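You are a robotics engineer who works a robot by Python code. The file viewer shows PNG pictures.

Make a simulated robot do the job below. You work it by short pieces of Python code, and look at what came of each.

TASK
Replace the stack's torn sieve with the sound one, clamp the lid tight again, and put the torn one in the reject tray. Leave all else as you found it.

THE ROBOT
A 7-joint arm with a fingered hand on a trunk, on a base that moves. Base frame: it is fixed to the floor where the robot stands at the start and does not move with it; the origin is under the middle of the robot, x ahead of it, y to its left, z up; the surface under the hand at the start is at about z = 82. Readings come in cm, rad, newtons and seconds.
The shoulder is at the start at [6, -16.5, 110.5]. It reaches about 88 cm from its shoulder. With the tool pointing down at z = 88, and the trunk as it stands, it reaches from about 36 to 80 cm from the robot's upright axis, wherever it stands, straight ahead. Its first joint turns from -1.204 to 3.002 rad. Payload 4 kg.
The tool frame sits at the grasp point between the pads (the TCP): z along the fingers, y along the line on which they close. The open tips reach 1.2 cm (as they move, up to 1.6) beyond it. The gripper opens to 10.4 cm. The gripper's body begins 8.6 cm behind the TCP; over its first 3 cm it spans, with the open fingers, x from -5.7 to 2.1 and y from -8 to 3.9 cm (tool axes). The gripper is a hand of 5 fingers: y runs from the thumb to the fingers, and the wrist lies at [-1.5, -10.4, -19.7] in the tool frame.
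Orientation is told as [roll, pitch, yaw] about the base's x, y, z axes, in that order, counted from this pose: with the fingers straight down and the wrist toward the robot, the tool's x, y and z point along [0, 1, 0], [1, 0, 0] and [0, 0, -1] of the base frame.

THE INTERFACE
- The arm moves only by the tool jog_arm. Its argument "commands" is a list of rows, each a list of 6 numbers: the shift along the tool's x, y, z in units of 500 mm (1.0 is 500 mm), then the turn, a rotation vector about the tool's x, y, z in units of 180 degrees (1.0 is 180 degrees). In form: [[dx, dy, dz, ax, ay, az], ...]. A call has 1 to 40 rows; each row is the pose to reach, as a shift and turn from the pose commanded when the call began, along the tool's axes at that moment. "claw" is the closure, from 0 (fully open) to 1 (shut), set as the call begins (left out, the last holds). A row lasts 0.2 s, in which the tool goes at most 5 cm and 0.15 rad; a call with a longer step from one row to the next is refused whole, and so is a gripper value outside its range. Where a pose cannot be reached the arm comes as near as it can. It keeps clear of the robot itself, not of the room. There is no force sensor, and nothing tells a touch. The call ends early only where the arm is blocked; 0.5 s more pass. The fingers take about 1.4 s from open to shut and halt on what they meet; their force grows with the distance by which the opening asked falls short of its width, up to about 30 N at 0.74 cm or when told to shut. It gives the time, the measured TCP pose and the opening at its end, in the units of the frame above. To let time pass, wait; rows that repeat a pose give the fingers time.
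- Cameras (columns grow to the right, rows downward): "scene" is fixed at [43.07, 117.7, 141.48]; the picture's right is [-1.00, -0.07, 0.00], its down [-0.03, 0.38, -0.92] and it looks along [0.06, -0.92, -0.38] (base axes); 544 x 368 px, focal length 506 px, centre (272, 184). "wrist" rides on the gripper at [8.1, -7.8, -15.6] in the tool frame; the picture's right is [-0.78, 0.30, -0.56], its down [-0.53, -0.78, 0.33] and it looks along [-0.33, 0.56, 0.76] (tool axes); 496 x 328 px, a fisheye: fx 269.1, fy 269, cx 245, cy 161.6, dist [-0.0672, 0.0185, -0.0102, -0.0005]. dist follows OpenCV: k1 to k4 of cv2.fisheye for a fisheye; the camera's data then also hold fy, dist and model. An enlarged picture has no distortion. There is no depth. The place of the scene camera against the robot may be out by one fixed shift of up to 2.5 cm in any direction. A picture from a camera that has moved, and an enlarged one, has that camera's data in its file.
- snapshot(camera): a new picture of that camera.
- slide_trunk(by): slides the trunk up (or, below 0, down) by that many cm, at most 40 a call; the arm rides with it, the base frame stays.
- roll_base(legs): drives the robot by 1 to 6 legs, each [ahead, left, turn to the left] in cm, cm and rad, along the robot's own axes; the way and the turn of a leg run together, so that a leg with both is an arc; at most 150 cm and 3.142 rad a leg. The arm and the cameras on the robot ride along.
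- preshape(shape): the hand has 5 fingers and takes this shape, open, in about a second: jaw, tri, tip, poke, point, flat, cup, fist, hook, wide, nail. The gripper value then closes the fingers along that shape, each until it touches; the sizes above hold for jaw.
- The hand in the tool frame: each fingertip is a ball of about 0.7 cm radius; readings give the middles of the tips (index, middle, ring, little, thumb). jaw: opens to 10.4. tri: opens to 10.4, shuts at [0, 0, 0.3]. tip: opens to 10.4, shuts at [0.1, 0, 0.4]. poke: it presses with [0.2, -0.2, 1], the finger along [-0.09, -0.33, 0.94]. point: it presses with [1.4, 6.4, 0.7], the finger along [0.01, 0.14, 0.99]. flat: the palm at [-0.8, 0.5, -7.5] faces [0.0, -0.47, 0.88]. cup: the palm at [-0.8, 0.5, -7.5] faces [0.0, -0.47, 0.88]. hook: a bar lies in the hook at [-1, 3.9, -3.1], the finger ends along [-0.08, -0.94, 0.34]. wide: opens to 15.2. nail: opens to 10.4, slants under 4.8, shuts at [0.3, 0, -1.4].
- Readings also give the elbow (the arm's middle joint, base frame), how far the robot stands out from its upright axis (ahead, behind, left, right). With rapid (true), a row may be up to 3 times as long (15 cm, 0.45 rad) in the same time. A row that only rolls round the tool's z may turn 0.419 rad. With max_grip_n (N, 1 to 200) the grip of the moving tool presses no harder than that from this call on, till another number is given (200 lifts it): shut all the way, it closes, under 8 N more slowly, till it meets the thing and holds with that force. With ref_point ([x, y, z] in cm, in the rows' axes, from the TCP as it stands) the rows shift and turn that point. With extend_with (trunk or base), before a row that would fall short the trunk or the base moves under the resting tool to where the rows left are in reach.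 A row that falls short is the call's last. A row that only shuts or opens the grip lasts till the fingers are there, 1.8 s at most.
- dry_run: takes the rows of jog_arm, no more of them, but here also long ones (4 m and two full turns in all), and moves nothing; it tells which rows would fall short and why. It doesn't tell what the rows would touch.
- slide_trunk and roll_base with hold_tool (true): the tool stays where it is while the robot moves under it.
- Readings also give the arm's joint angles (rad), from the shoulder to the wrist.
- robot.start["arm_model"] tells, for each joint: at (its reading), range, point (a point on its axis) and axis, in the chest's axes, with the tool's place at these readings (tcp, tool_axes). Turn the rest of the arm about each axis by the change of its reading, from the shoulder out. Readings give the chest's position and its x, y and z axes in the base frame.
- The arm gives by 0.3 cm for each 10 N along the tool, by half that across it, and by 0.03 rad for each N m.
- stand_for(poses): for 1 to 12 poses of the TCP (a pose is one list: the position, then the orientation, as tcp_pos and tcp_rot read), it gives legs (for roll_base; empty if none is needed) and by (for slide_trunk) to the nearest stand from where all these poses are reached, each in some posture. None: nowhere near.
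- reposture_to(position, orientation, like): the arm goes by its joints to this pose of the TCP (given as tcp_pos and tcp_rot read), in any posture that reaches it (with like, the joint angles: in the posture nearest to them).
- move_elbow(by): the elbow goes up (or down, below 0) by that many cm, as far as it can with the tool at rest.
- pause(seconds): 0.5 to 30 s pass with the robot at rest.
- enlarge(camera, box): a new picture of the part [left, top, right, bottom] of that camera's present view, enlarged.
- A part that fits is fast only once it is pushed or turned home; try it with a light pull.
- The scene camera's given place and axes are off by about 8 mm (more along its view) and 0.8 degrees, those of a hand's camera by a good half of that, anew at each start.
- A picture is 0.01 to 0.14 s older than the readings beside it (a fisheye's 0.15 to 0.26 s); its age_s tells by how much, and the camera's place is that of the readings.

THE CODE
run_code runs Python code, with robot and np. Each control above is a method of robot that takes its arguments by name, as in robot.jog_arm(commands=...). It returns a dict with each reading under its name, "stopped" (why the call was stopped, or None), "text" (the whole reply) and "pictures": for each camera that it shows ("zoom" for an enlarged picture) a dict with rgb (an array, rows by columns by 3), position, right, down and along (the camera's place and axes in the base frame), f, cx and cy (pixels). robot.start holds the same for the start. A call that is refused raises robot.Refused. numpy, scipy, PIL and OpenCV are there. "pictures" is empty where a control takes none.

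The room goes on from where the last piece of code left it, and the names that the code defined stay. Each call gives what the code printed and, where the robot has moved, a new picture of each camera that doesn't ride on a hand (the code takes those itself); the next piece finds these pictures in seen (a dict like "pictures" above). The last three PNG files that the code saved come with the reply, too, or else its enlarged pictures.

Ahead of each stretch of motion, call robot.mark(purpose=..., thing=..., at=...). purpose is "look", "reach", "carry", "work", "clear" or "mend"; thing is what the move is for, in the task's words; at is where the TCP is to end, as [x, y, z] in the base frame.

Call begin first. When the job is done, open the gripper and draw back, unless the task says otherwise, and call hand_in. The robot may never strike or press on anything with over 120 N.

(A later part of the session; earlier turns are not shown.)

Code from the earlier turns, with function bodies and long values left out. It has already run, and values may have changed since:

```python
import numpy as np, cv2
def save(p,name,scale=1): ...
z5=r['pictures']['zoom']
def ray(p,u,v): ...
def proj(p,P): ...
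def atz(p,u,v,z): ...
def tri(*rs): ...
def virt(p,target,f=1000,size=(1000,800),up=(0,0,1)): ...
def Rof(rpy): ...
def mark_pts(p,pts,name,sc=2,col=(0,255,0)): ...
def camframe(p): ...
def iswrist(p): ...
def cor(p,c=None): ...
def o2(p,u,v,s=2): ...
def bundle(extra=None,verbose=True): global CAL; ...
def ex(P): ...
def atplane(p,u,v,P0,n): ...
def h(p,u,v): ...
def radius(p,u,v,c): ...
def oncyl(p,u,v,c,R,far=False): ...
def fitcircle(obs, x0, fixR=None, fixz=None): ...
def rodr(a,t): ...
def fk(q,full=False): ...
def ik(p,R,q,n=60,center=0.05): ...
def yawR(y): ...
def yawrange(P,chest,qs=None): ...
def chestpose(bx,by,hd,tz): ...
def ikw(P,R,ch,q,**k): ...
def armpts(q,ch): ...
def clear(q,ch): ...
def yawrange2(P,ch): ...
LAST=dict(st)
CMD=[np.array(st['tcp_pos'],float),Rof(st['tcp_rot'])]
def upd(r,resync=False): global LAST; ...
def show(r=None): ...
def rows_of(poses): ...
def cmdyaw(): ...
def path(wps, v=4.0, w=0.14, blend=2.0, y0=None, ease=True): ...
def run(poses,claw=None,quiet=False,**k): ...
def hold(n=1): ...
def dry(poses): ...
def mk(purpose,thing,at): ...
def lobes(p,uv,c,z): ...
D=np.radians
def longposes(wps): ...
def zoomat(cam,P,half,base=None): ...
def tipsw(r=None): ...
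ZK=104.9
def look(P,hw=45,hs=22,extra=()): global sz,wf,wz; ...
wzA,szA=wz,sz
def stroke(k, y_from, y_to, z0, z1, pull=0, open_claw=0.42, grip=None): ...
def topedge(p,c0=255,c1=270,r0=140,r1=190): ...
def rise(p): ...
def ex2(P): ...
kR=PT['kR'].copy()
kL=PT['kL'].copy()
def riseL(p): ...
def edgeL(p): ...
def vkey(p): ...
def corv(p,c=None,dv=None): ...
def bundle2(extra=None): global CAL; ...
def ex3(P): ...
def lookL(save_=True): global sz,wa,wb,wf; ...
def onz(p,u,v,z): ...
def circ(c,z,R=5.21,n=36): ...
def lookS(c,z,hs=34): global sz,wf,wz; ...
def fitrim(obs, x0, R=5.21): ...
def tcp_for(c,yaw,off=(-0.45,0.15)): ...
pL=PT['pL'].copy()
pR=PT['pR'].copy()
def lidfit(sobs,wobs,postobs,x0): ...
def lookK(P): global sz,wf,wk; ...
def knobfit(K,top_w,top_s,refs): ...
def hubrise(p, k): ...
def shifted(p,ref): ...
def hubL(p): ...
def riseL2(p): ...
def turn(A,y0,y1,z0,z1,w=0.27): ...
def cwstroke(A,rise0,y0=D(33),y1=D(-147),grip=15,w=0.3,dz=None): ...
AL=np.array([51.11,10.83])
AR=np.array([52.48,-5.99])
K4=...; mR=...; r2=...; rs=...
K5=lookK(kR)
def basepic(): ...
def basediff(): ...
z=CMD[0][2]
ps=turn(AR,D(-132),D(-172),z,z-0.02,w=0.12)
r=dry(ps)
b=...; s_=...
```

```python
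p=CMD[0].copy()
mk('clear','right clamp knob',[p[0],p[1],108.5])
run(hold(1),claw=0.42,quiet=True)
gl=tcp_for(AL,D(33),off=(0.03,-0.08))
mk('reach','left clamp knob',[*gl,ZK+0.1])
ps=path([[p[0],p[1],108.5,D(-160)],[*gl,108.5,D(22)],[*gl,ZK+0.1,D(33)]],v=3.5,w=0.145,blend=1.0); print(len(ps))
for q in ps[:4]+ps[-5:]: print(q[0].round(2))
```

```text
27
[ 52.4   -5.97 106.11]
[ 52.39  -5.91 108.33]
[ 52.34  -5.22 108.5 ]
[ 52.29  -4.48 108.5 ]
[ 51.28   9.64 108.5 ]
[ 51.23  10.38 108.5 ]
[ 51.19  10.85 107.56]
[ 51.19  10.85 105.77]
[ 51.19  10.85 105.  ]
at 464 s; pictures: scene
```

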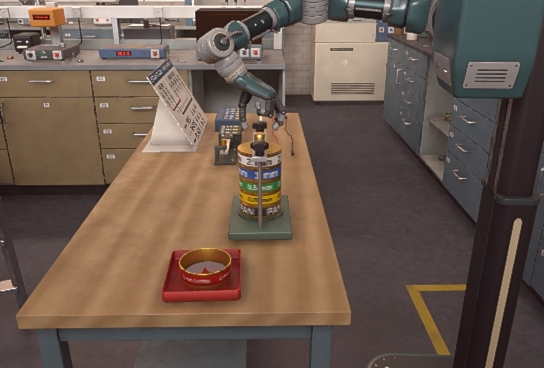

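```python
run(ps)
run(hold(1),claw=1.0,max_grip_n=200)
KL0=lookK(kL); save(KL0['wk'],'a.png',2)
mk('work','left clamp knob',[*gl,ZK])
z=CMD[0][2]
run(turn(AL,D(33),D(-102),z,z-0.06,w=0.2))
KL1=lookK(kL); print(riseL2(KL1['sz']),basediff()[1])
```

```text
t 469.5 stop None tcp [51.12, 10.76, 104.83] rot [0.002, -0.003, 0.577] w 5.98 | err [-0.07 -0.09 -0.17] [ 0.003 -0.001  0.001]
   q [1.869, 0.3, -2.084, 1.89, -2.135, 0.796, -1.796] elbow [38.14, -24.13, 138.87] chest [0.69, 0.36, 130.47] base [0.31, 0.69, 0.002]
   tips [[0.9, 3.78, 0.4], [-0.87, 3.74, 0.4], [-2.53, -0.69, -5.37], [-3.67, -0.81, -6.21], [-0.05, -3.83, 0.24]]
t 471.1 stop None tcp [51.03, 10.87, 104.82] rot [0.004, -0.002, 0.576] w 3.25 | err [-0.16  0.02 -0.18] [0.004 0.001 0.   ]
   q [1.869, 0.3, -2.084, 1.89, -2.136, 0.796, -1.792] elbow [38.2, -24.15, 139.0] chest [0.68, 0.38, 130.47] base [0.31, 0.69, 0.002]
   tips [[0.89, 2.2, 0.37], [-0.86, 2.28, 0.37], [-2.54, -0.72, -5.87], [-3.64, -0.8, -6.45], [0.01, -2.45, 0.36]]
t 474.7 stop None tcp [51.0, 10.92, 104.82] rot [0.002, -0.003, -1.785] w 2.64 | err [-0.06  0.16 -0.12] [-0.003 -0.001 -0.005]
   q [1.587, -0.183, -1.799, 1.075, -1.52, 2.018, -0.115] elbow [39.38, -7.67, 130.9] chest [1.0, 0.59, 130.75] base [0.32, 0.68, 0.002]
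   tips [[0.97, 2.17, 0.41], [-0.99, 2.16, 0.45], [-2.46, -0.4, -6.57], [-3.68, -0.52, -7.12], [0.01, -2.45, 0.36]]
0.023 [0.04 0.01]
at 475 s; pictures: scene, a.png, b.png, c.png
```

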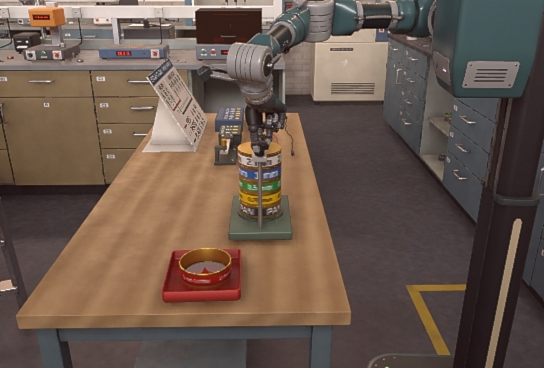

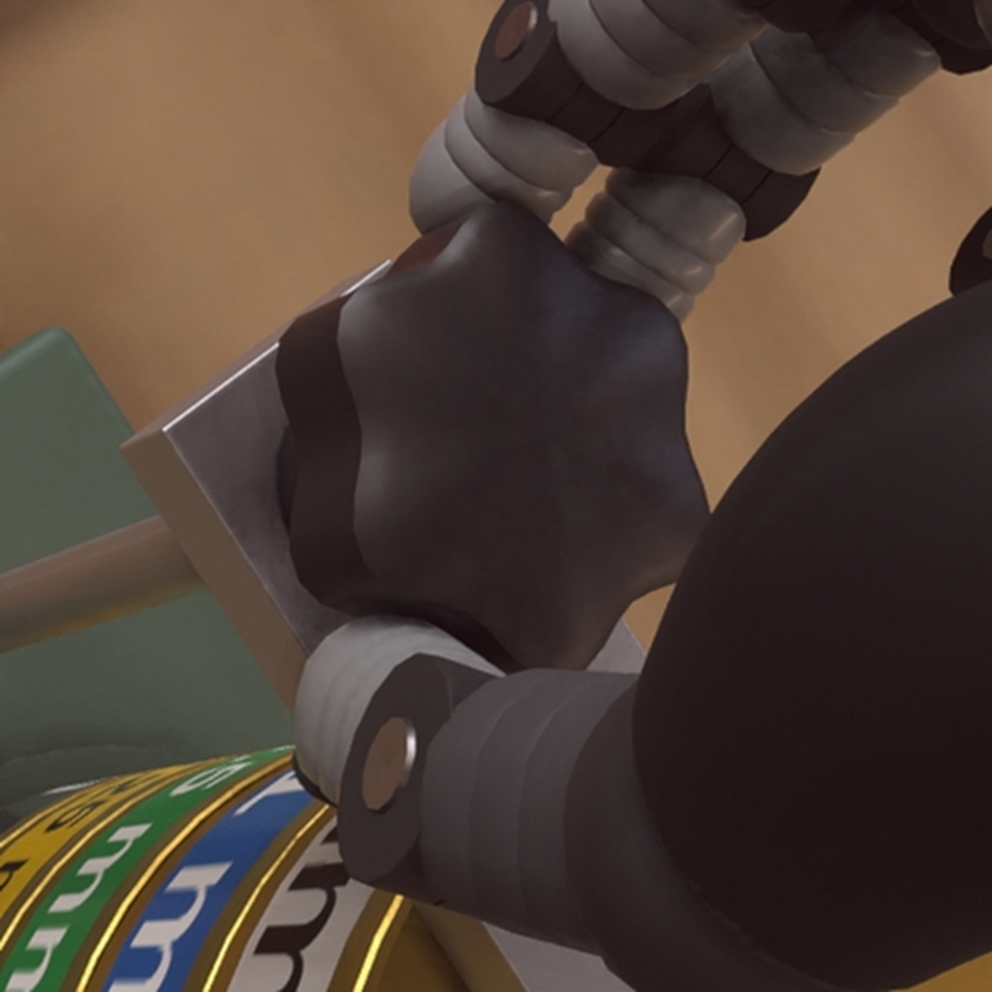

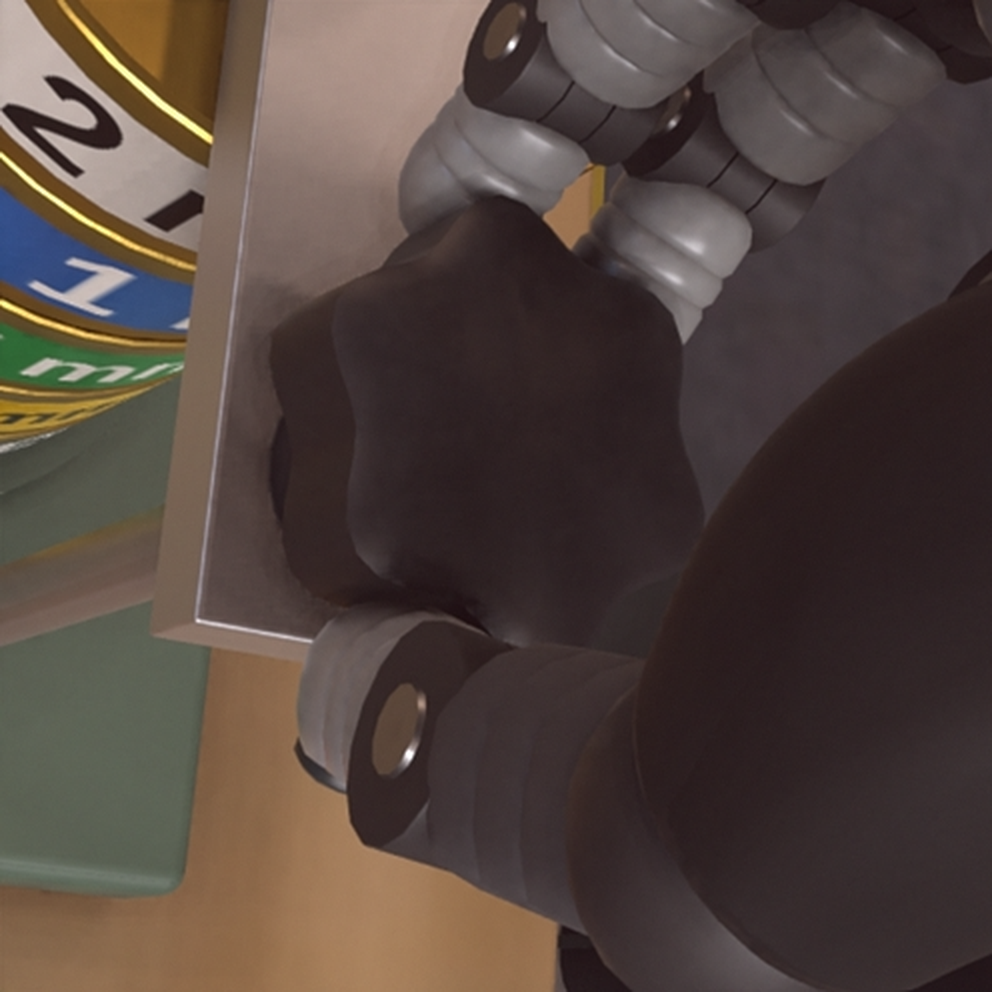

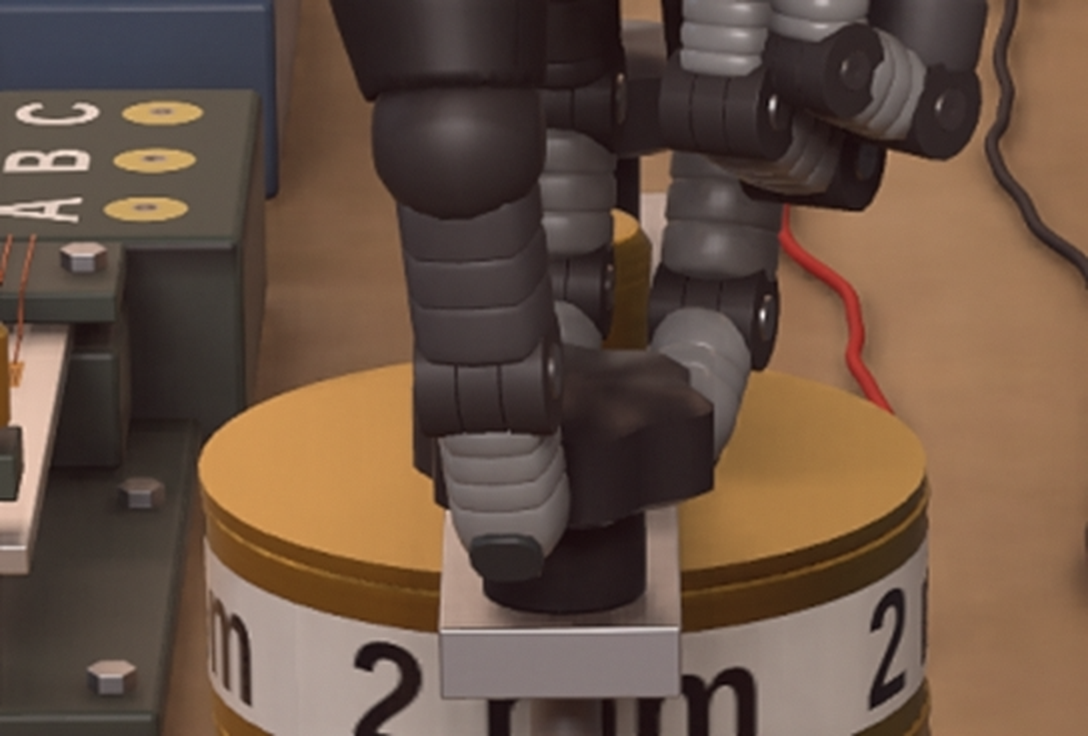

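```python
z=CMD[0][2]
run(turn(AL,D(-102),D(-147),z,z-0.02,w=0.12))
KL2=lookK(kL); print(riseL2(KL2['sz']),basediff()[1])
```

```text
t 476.9 stop None tcp [51.04, 10.84, 104.8] rot [0.002, -0.004, -2.569] w 2.6 | err [ 0.01  0.03 -0.12] [-0.004  0.002 -0.003]
   q [1.557, -0.192, -1.785, 0.799, -1.168, 1.998, 0.45] elbow [39.48, -7.84, 129.68] chest [0.9, 0.44, 130.61] base [0.32, 0.69, 0.002]
   tips [[0.97, 2.07, 0.42], [-0.99, 2.16, 0.45], [-2.46, -0.4, -6.57], [-3.68, -0.52, -7.12], [-0.11, -2.36, 0.33]]
0.004 [-0.   -0.11]
at 477 s; pictures: scene, b.png, c.png
```

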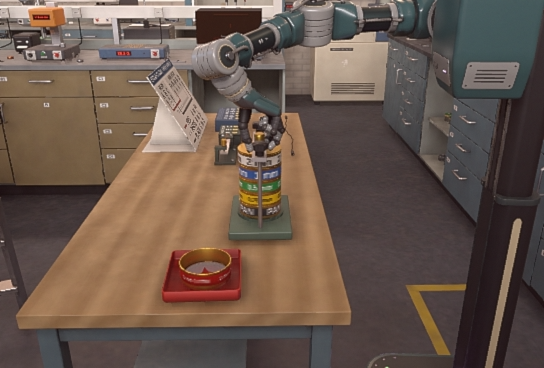

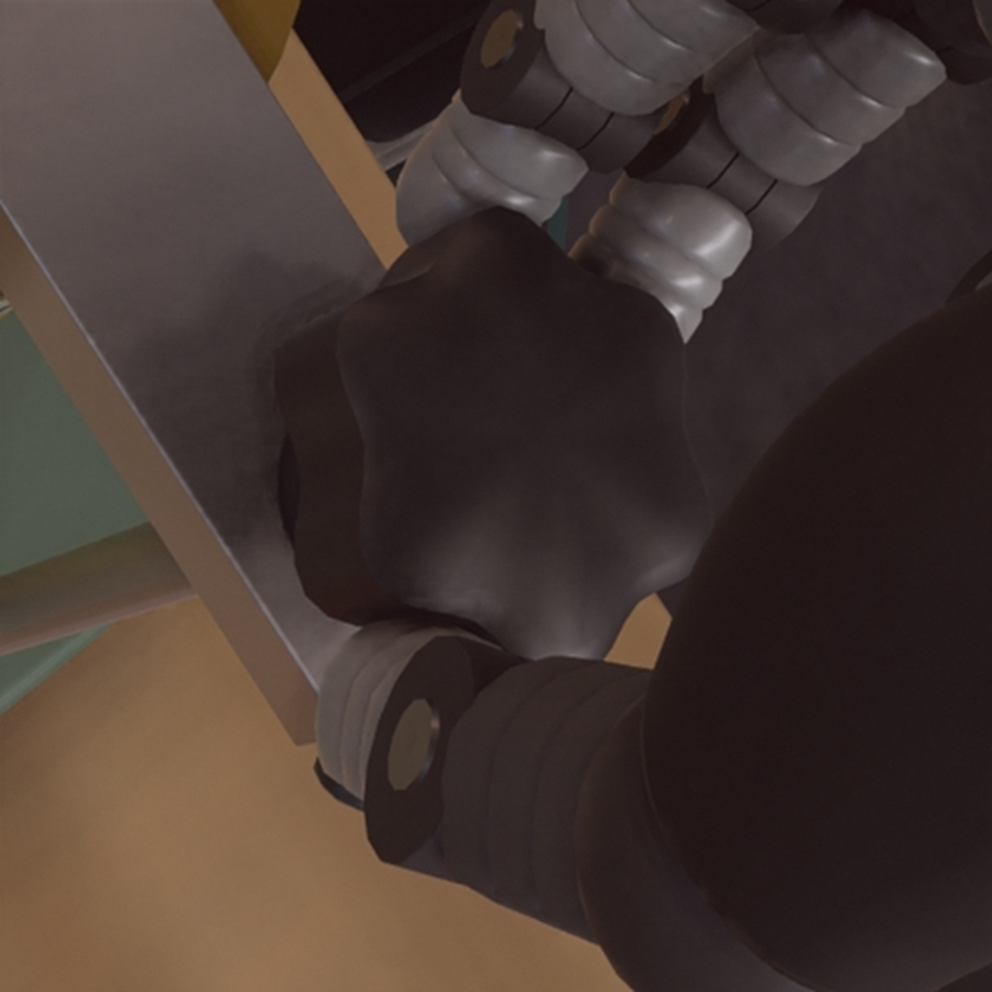

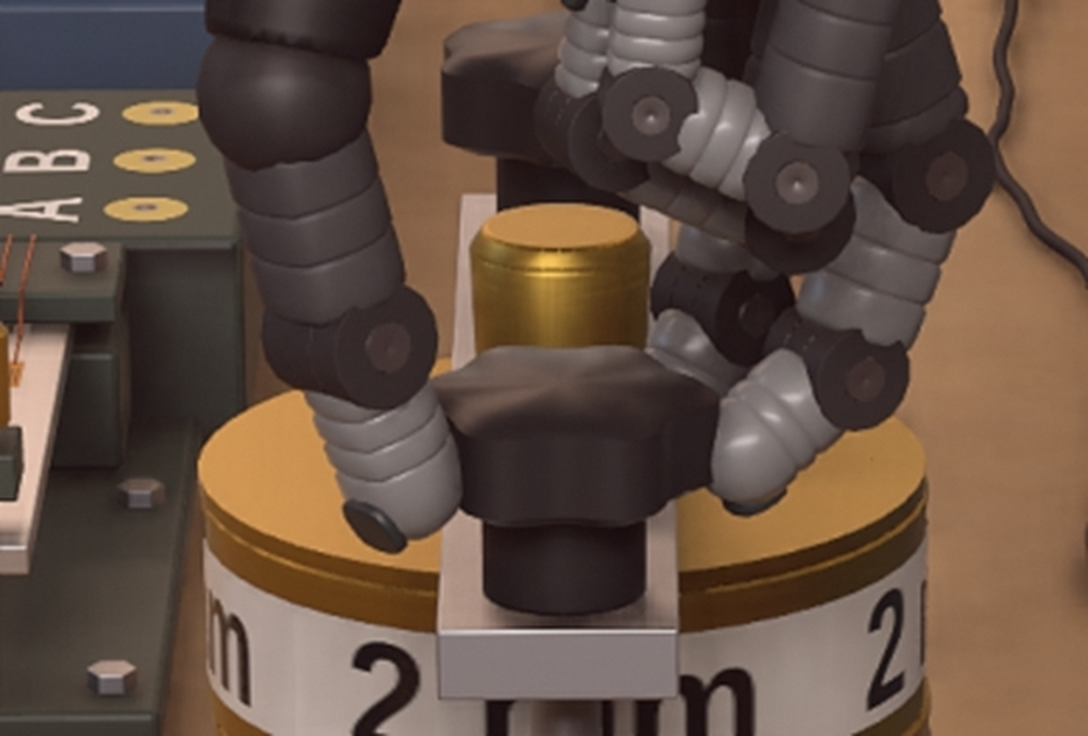

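```python
print(lobes(KL2['wk'],[(500,208),(680,335),(345,315),(375,590)],pL,105.2))
cwstroke(AL,0.0,y0=D(-25),y1=D(-70),grip=200,w=0.12,dz=-0.01)
KL3=lookK(kL); print(riseL2(KL3['sz']),basediff()[1])
```

```text
[(4, np.float64(2.11)), (0, np.float64(2.05)), (1, np.float64(2.11)), (6, np.float64(2.14))]
t 486.4 stop None tcp [50.87, 10.85, 104.83] rot [-0.001, -0.001, -1.223] w 2.6 | err [-0.24  0.11 -0.09] [-0.001  0.001 -0.001]
   q [1.553, -0.084, -1.726, 1.368, -1.859, 1.993, -0.506] elbow [39.99, -11.23, 129.44] chest [0.61, 0.39, 130.41] base [0.31, 0.69, 0.002]
   tips [[0.92, 2.2, 0.43], [-0.78, 2.06, 0.37], [-2.47, -0.34, -6.52], [-3.7, -0.48, -6.97], [-0.02, -2.46, 0.26]]
-0.011 [0.08 0.  ]
at 486 s; pictures: scene, b.png, c.png
```

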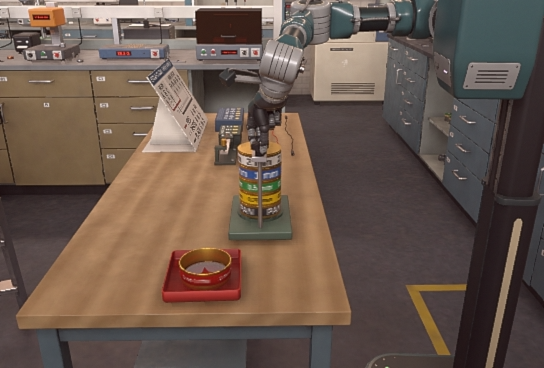

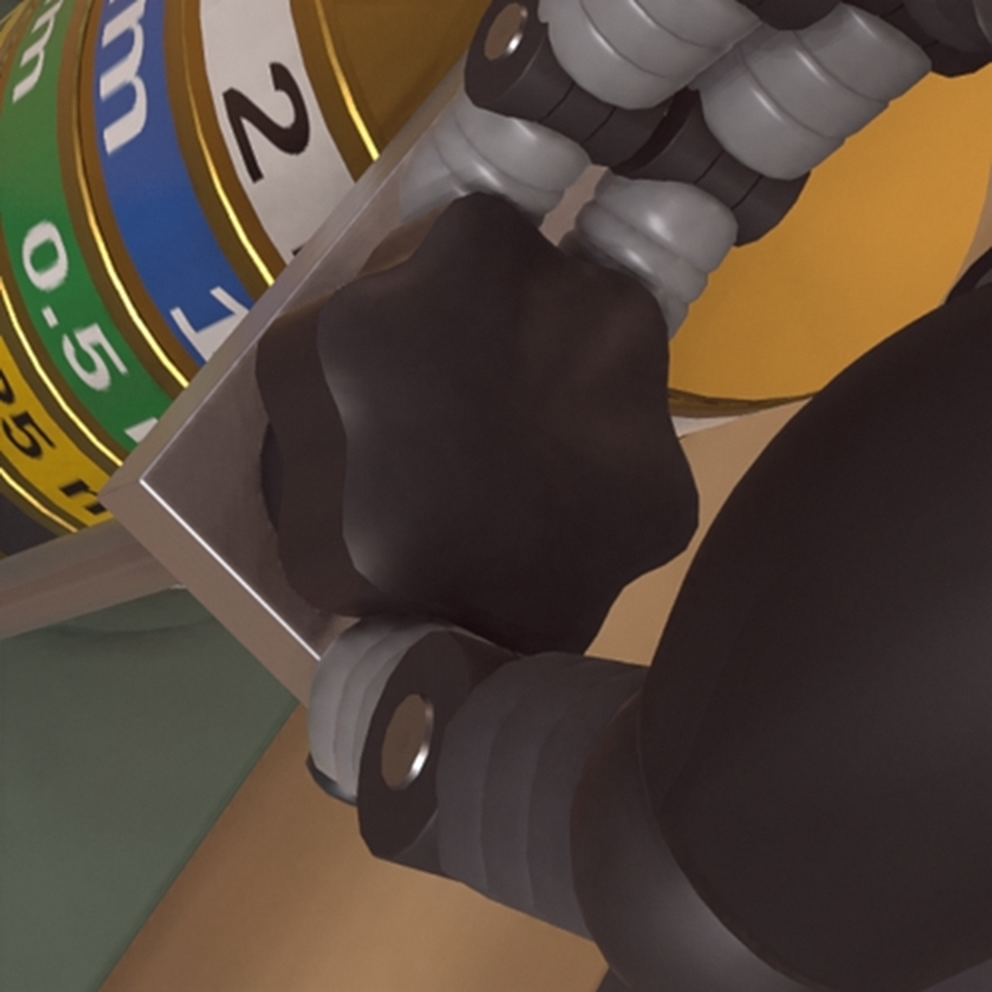

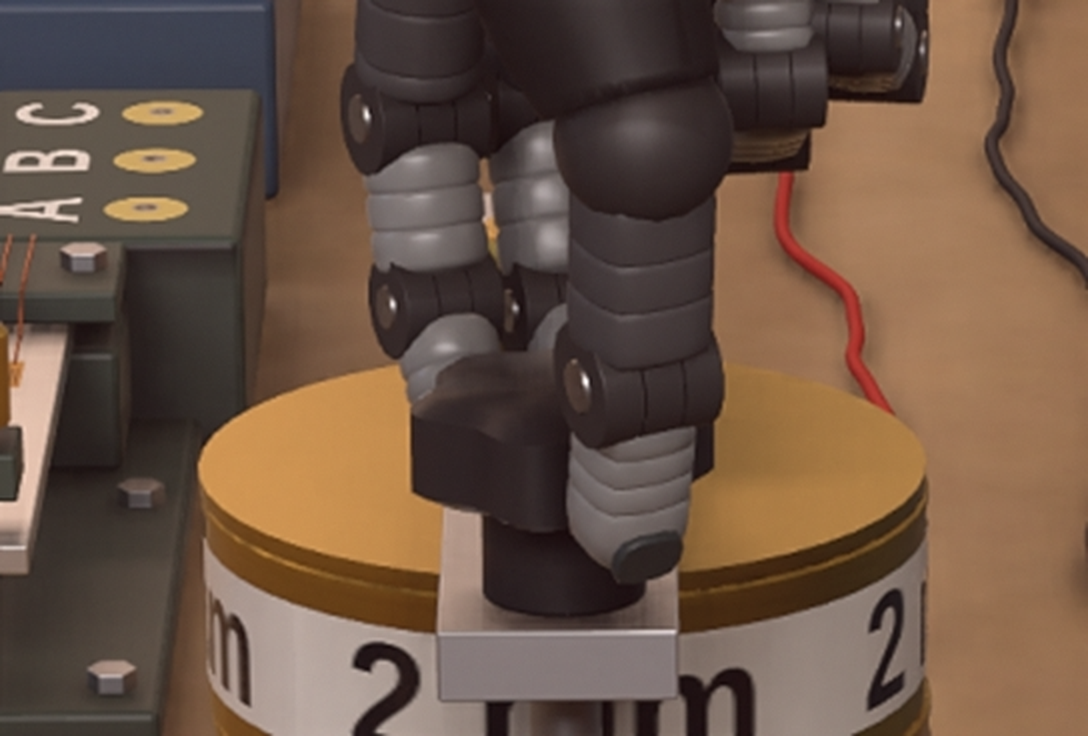

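```python
print(lobes(KL3['wk'],[(483,193),(655,300),(695,535),(325,305),(360,570)],pL,105.2))
z=CMD[0][2]
run(turn(AL,D(-70),D(-110),z,z-0.015,w=0.12))
KL4=lookK(kL); print(riseL2(KL4['sz']),basediff()[1])
```

```text
[(18, np.float64(1.9)), (17, np.float64(2.08)), (17, np.float64(2.28)), (23, np.float64(1.92)), (29, np.float64(2.11))]
t 488.5 stop None tcp [50.82, 10.82, 104.71] rot [-0.002, -0.001, -1.921] w 2.59 | err [-0.23  0.05 -0.2 ] [-0.     0.002 -0.001]
   q [1.581, -0.197, -1.808, 1.004, -1.45, 2.019, -0.033] elbow [39.3, -7.08, 130.42] chest [0.7, 0.59, 130.6] base [0.31, 0.69, 0.002]
   tips [[0.92, 2.2, 0.43], [-0.78, 2.06, 0.37], [-2.47, -0.34, -6.52], [-3.7, -0.48, -6.97], [0.09, -2.59, 0.42]]
-0.022 [0.02 0.  ]
at 488 s; pictures: scene, b.png, c.png
```

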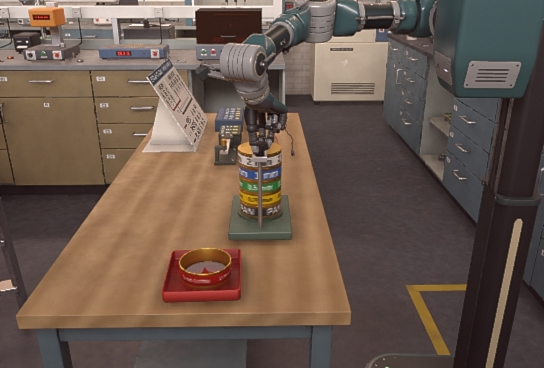

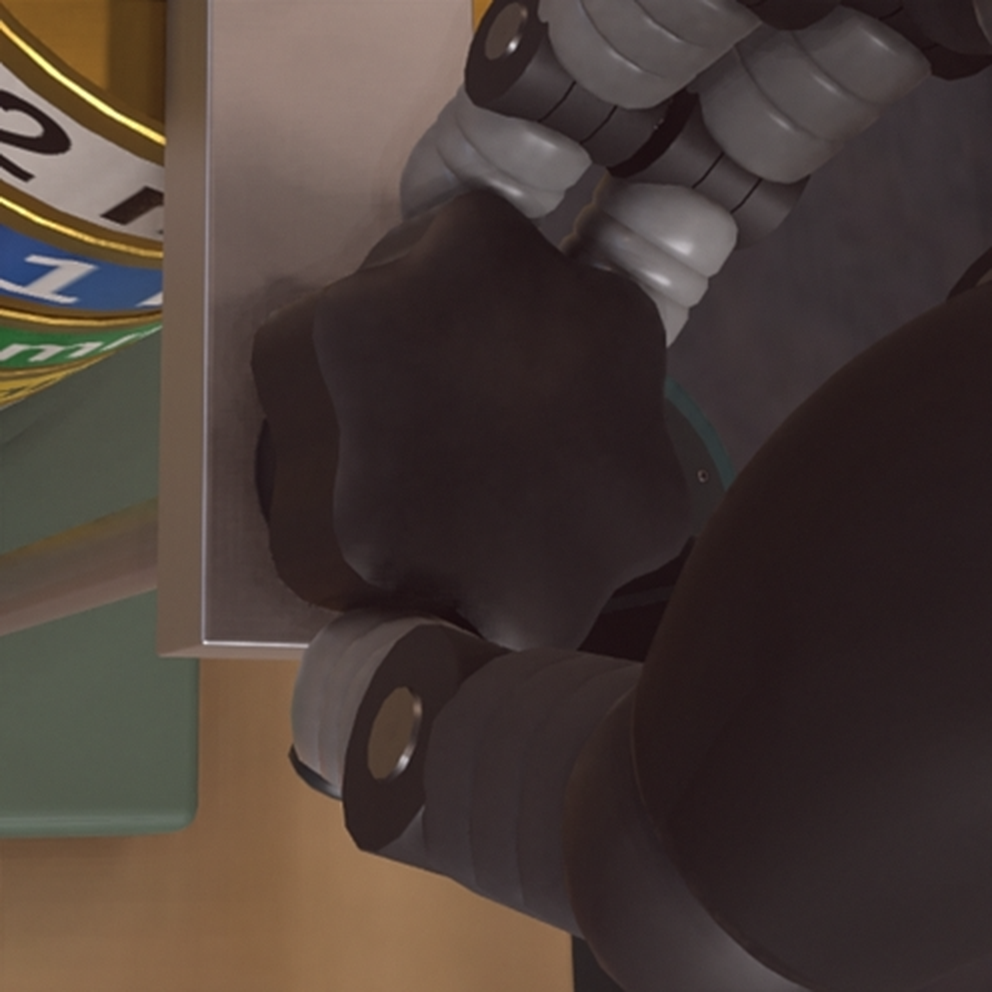

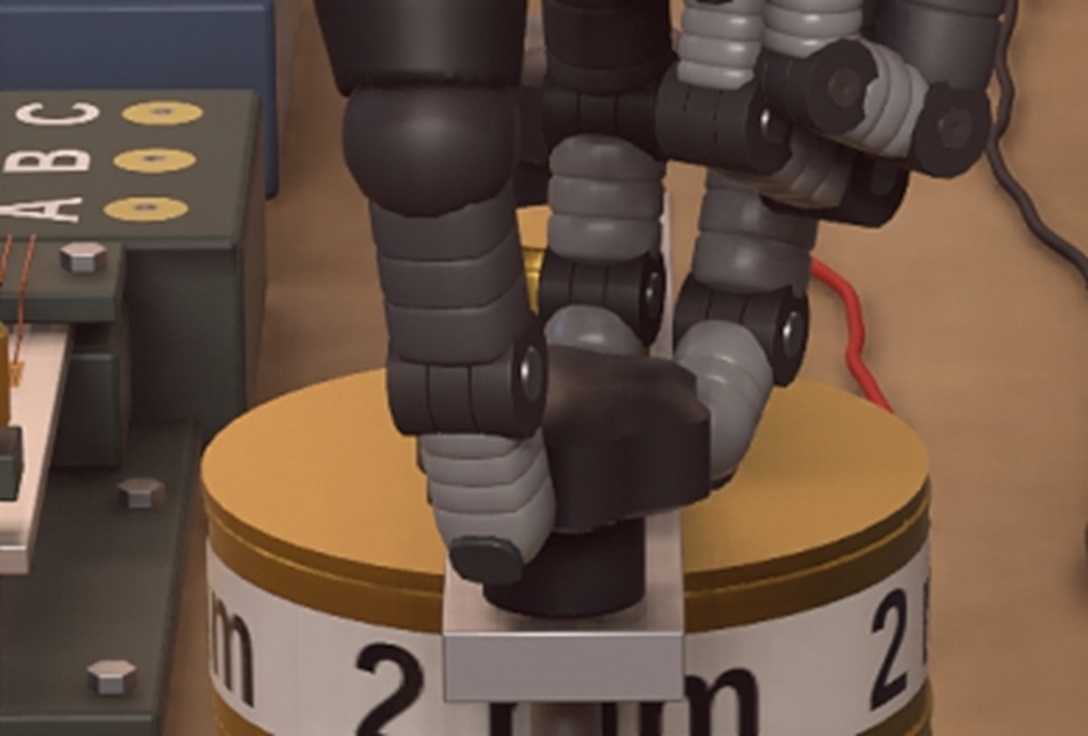

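```python
z=CMD[0][2]
run(turn(AL,D(-110),D(-147),z,z-0.015,w=0.12))
KL5=lookK(kL); print(riseL2(KL5['sz']),basediff()[1])
```

```text
t 490.1 stop None tcp [51.0, 11.07, 104.71] rot [-0.005, -0.002, -2.557] w 2.59 | err [-0.03  0.26 -0.18] [0.003 0.004 0.009]
   q [1.555, -0.201, -1.785, 0.782, -1.171, 2.005, 0.429] elbow [39.35, -7.21, 129.32] chest [0.63, 0.47, 130.31] base [0.32, 0.69, 0.002]
   tips [[0.92, 2.2, 0.43], [-0.78, 2.06, 0.37], [-2.47, -0.34, -6.52], [-3.7, -0.48, -6.97], [-0.01, -2.43, 0.3]]
-0.037 [-0.    0.03]
at 490 s; pictures: scene, b.png, c.png
```

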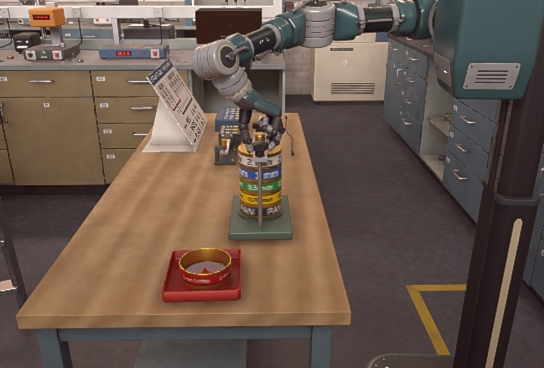

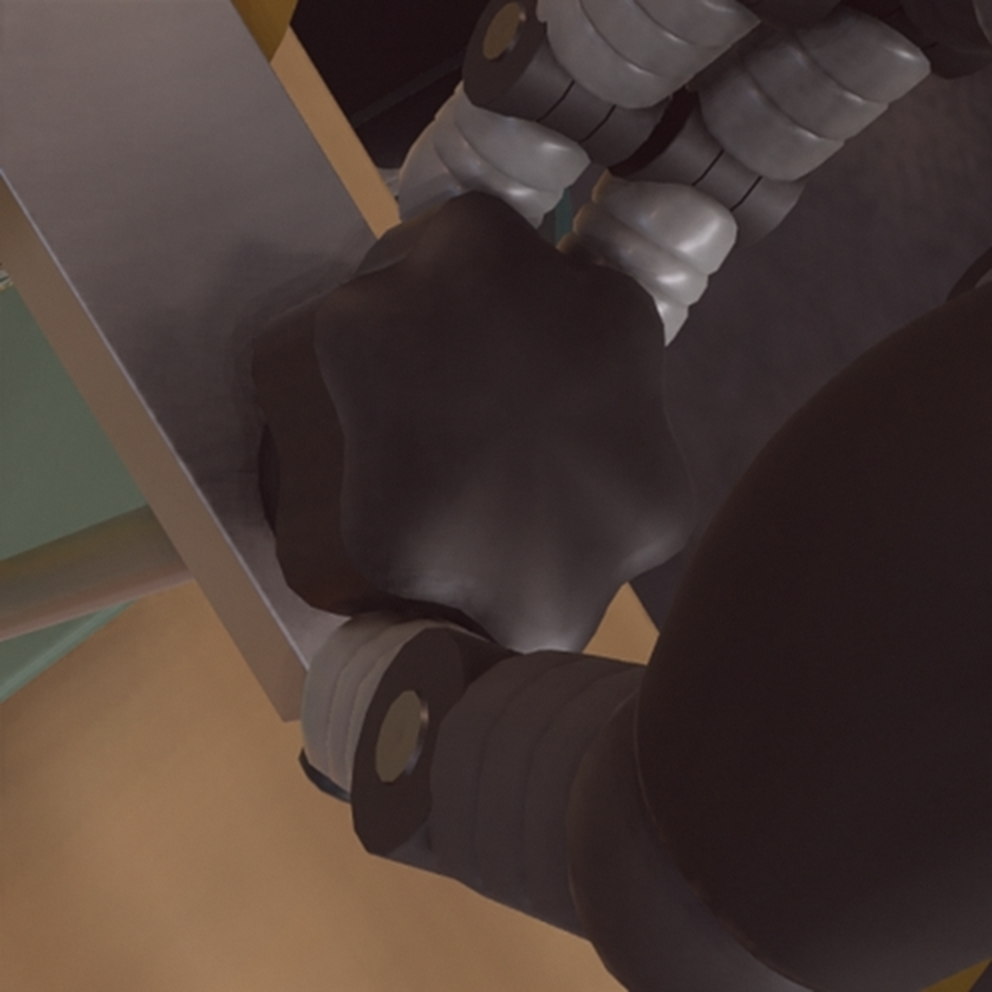

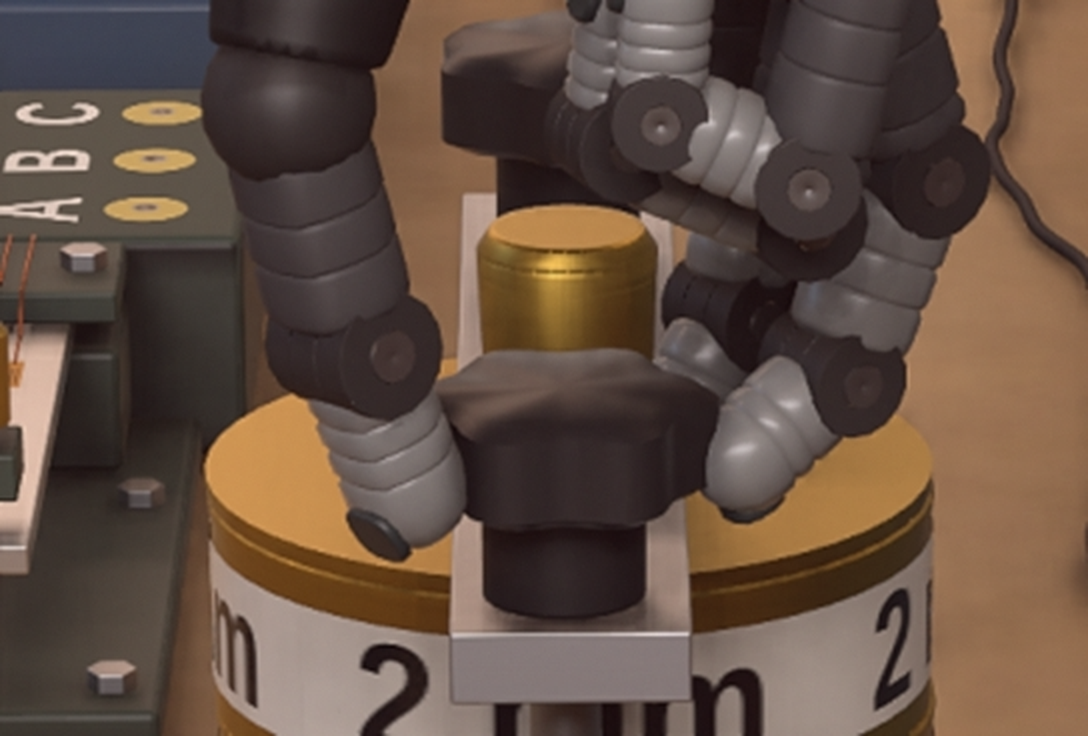

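```python
print(lobes(KL5['wk'],[(478,192),(652,300),(688,535),(322,305),(365,575)],pL,105.15))
cwstroke(AL,-0.03,y0=D(-22),y1=D(-82),grip=200,w=0.14,dz=-0.015)
KL6=lookK(kL); print(riseL2(KL6['sz']),basediff()[1])
```

```text
[(4, np.float64(2.14)), (6, np.float64(2.15)), (4, np.float64(2.08)), (2, np.float64(2.09)), (9, np.float64(2.02))]
t 499.2 stop None tcp [50.85, 10.74, 104.75] rot [0.002, -0.002, -1.411] w 2.33 | err [-0.24 -0.01 -0.14] [-0.002 -0.002  0.02 ]
   q [1.555, -0.119, -1.745, 1.274, -1.759, 2.011, -0.367] elbow [39.71, -9.89, 129.88] chest [0.54, 0.46, 130.7] base [0.29, 0.68, 0.002]
   tips [[1.06, 2.09, 0.39], [-1.19, 1.78, 0.35], [-2.5, -0.41, -6.51], [-3.71, -0.5, -7.09], [-1.03, -2.11, 0.07]]
-0.042 [0.06 0.05]
at 499 s; pictures: scene, b.png, c.png
```

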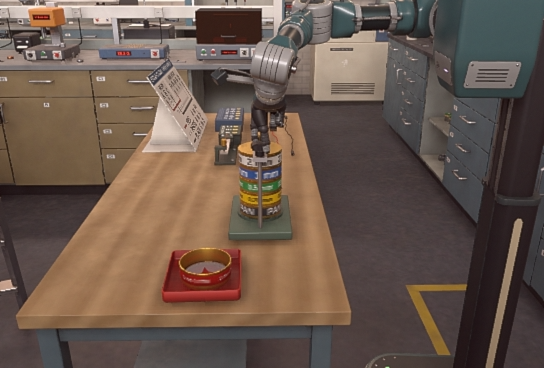

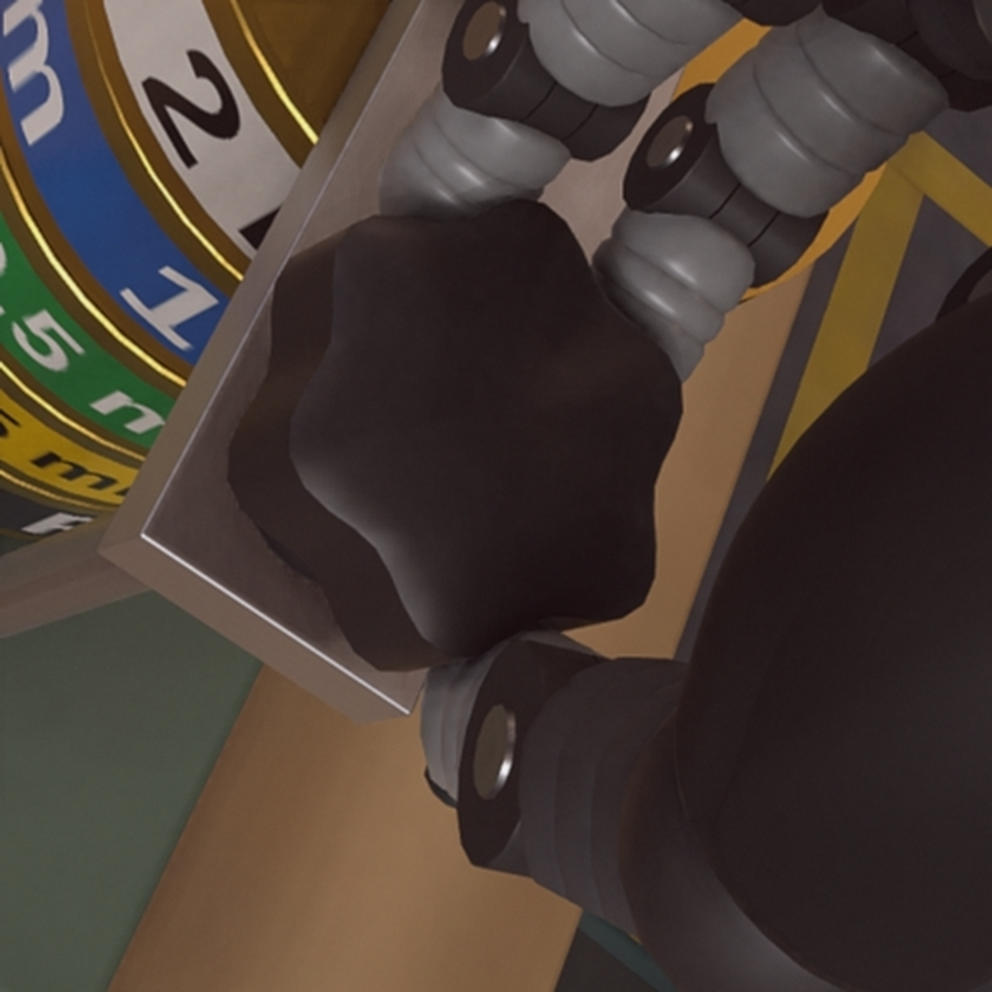

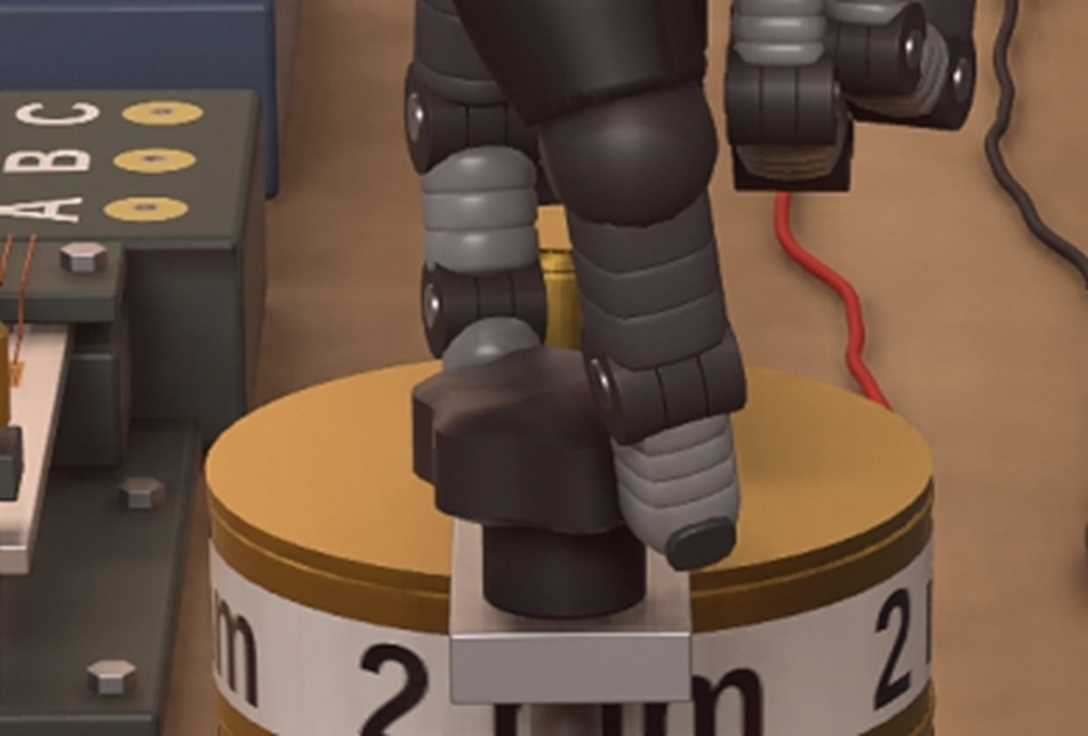

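```python
print(lobes(KL6['wk'],[(530,200),(682,400),(645,600),(440,645),(292,455),(345,232)],pL,105.15))
p=CMD[0].copy()
mk('clear','left clamp knob',[p[0],p[1],108.5])
run(hold(1),claw=0.42,quiet=True)
gr=tcp_for(AR,D(-52),off=(0.03,-0.08))
mk('reach','right clamp knob',[*gr,ZK])
run(path([[p[0],p[1],108.5,D(-80)],[*gr,108.5,D(-54)],[*gr,ZK,D(-52)]],v=3.5,blend=1.0))
run(hold(1),claw=1.0,max_grip_n=200)
KR0=lookK(kR); save(KR0['wk'],'a.png',2)
mk('work','right clamp knob',[*gr,ZK])
run(turn(AR,D(-52),D(-97),ZK,ZK-0.015,w=0.12))
KR1=lookK(kR); print(basediff()[1])
```

```text
[(50, np.float64(2.05)), (41, np.float64(2.1)), (48, np.float64(2.15)), (45, np.float64(2.08)), (48, np.float64(2.08)), (49, np.float64(2.06))]
t 503.5 stop None tcp [52.31, -5.99, 104.85] rot [-0.001, -0.001, -0.91] w 5.98 | err [-0.2   0.08 -0.05] [-0.001  0.    -0.002]
   q [1.829, 0.386, -2.046, 1.878, -1.901, 1.62, -0.731] elbow [38.15, -27.1, 137.67] chest [0.59, 0.27, 130.32] base [0.31, 0.69, 0.002]
   tips [[0.92, 3.79, 0.44], [-0.91, 3.69, 0.31], [-2.56, -0.73, -5.54], [-3.48, -0.94, -6.22], [0.02, -3.81, 0.31]]
t 505.4 stop None tcp [52.25, -6.06, 104.76] rot [-0.002, -0.001, -0.912] w 2.97 | err [-0.26  0.01 -0.14] [-0.002  0.001 -0.004]
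   q [1.827, 0.386, -2.046, 1.878, -1.901, 1.621, -0.73] elbow [37.73, -27.14, 137.54] chest [0.6, 0.23, 130.32] base [0.31, 0.69, 0.002]
   tips [[0.98, 2.37, 0.42], [-0.91, 2.35, 0.31], [-2.49, -0.72, -6.06], [-3.57, -0.81, -6.59], [0.01, -2.27, 0.33]]
t 507.7 stop None tcp [52.28, -5.96, 104.69] rot [0.004, 0.001, -1.685] w 2.6 | err [-0.16  0.11 -0.2 ] [ 0.001 -0.004  0.008]
   q [1.812, 0.232, -2.073, 1.548, -1.464, 1.77, -0.234] elbow [39.23, -22.06, 137.29] chest [0.78, 0.39, 130.38] base [0.32, 0.69, 0.002]
   tips [[0.99, 2.15, 0.37], [-0.94, 2.29, 0.3], [-2.69, -0.37, -6.63], [-3.65, -0.61, -6.97], [-0.27, -2.39, 0.25]]
[0.06 0.06]
at 508 s; pictures: scene, a.png, b.png, c.png
```

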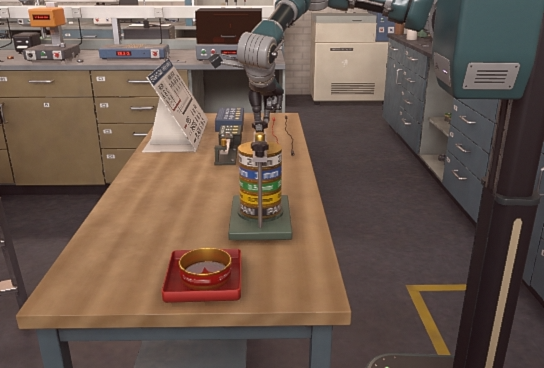

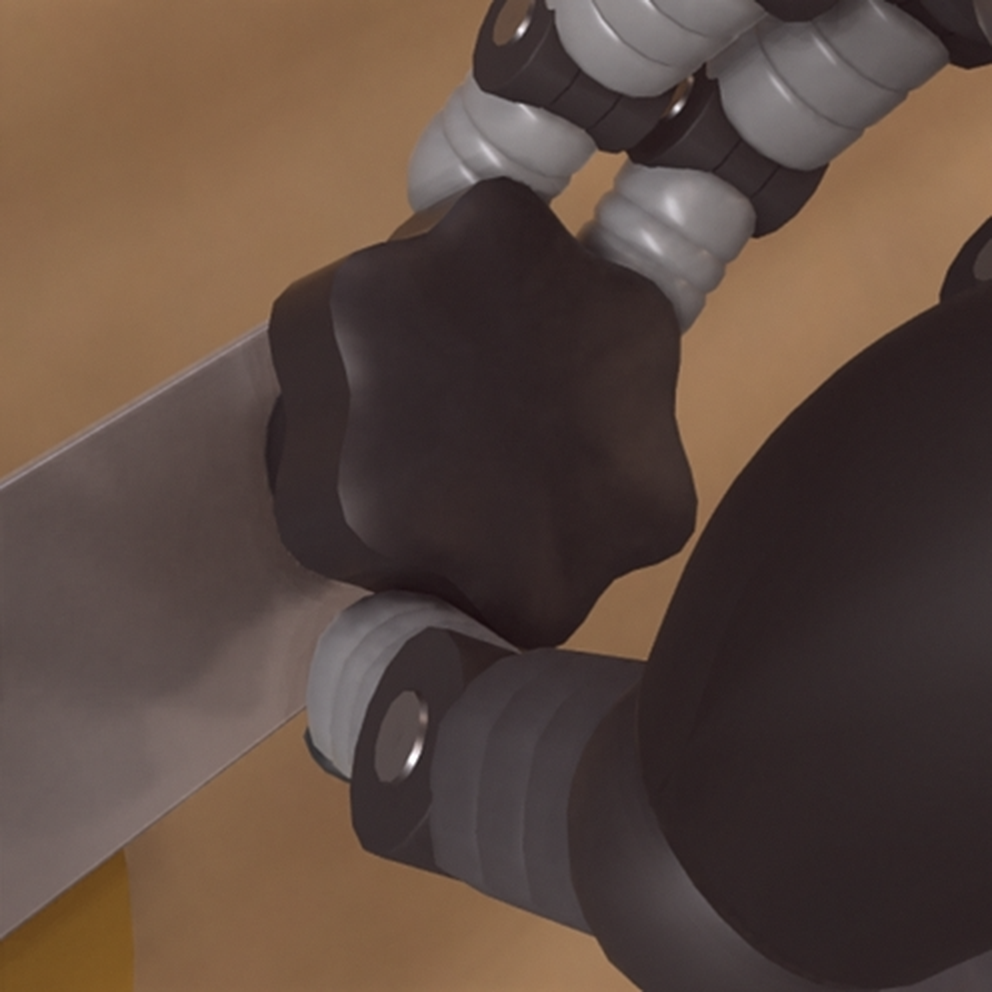

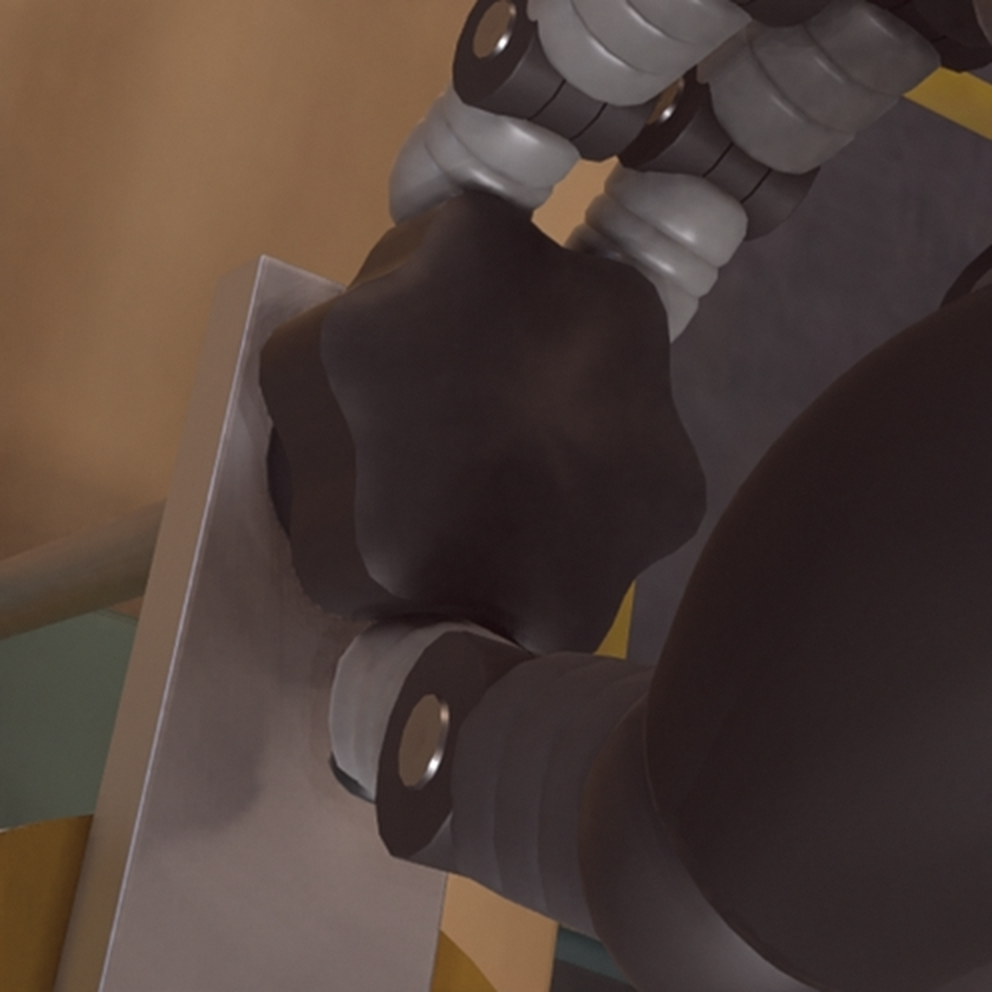

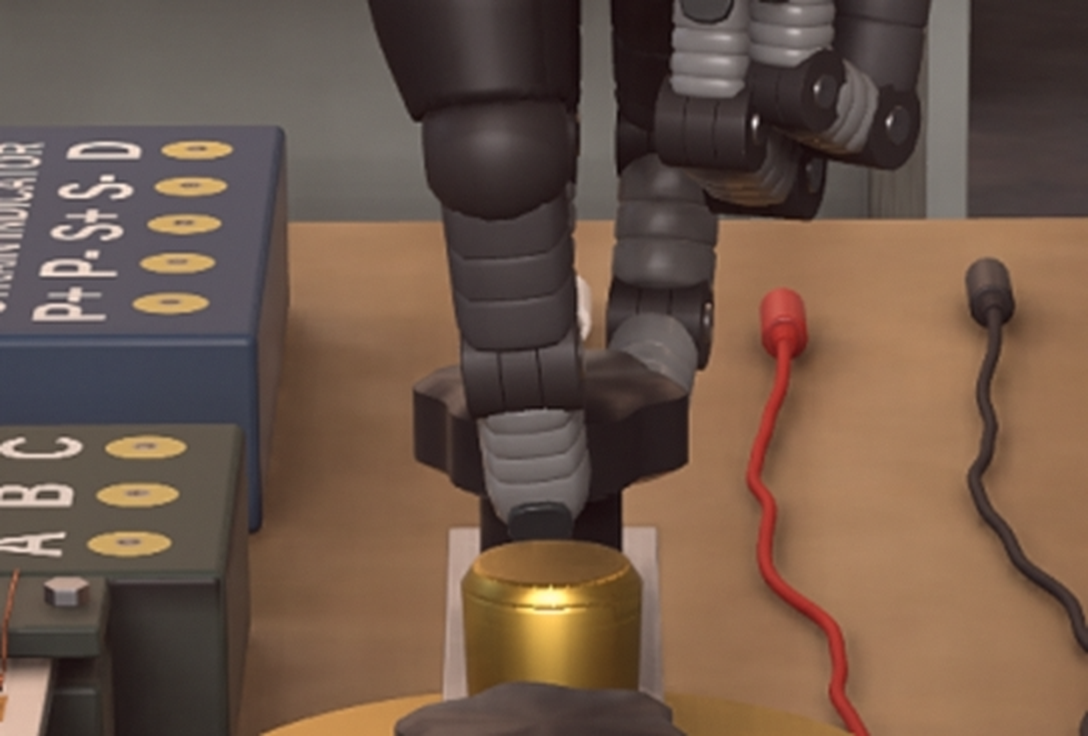

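```python
print(CMD[0])
lookK(kR)
```

```text
[ 52.44047407  -6.06574761 104.885     ]
at 508 s; pictures: b.png, c.png
```

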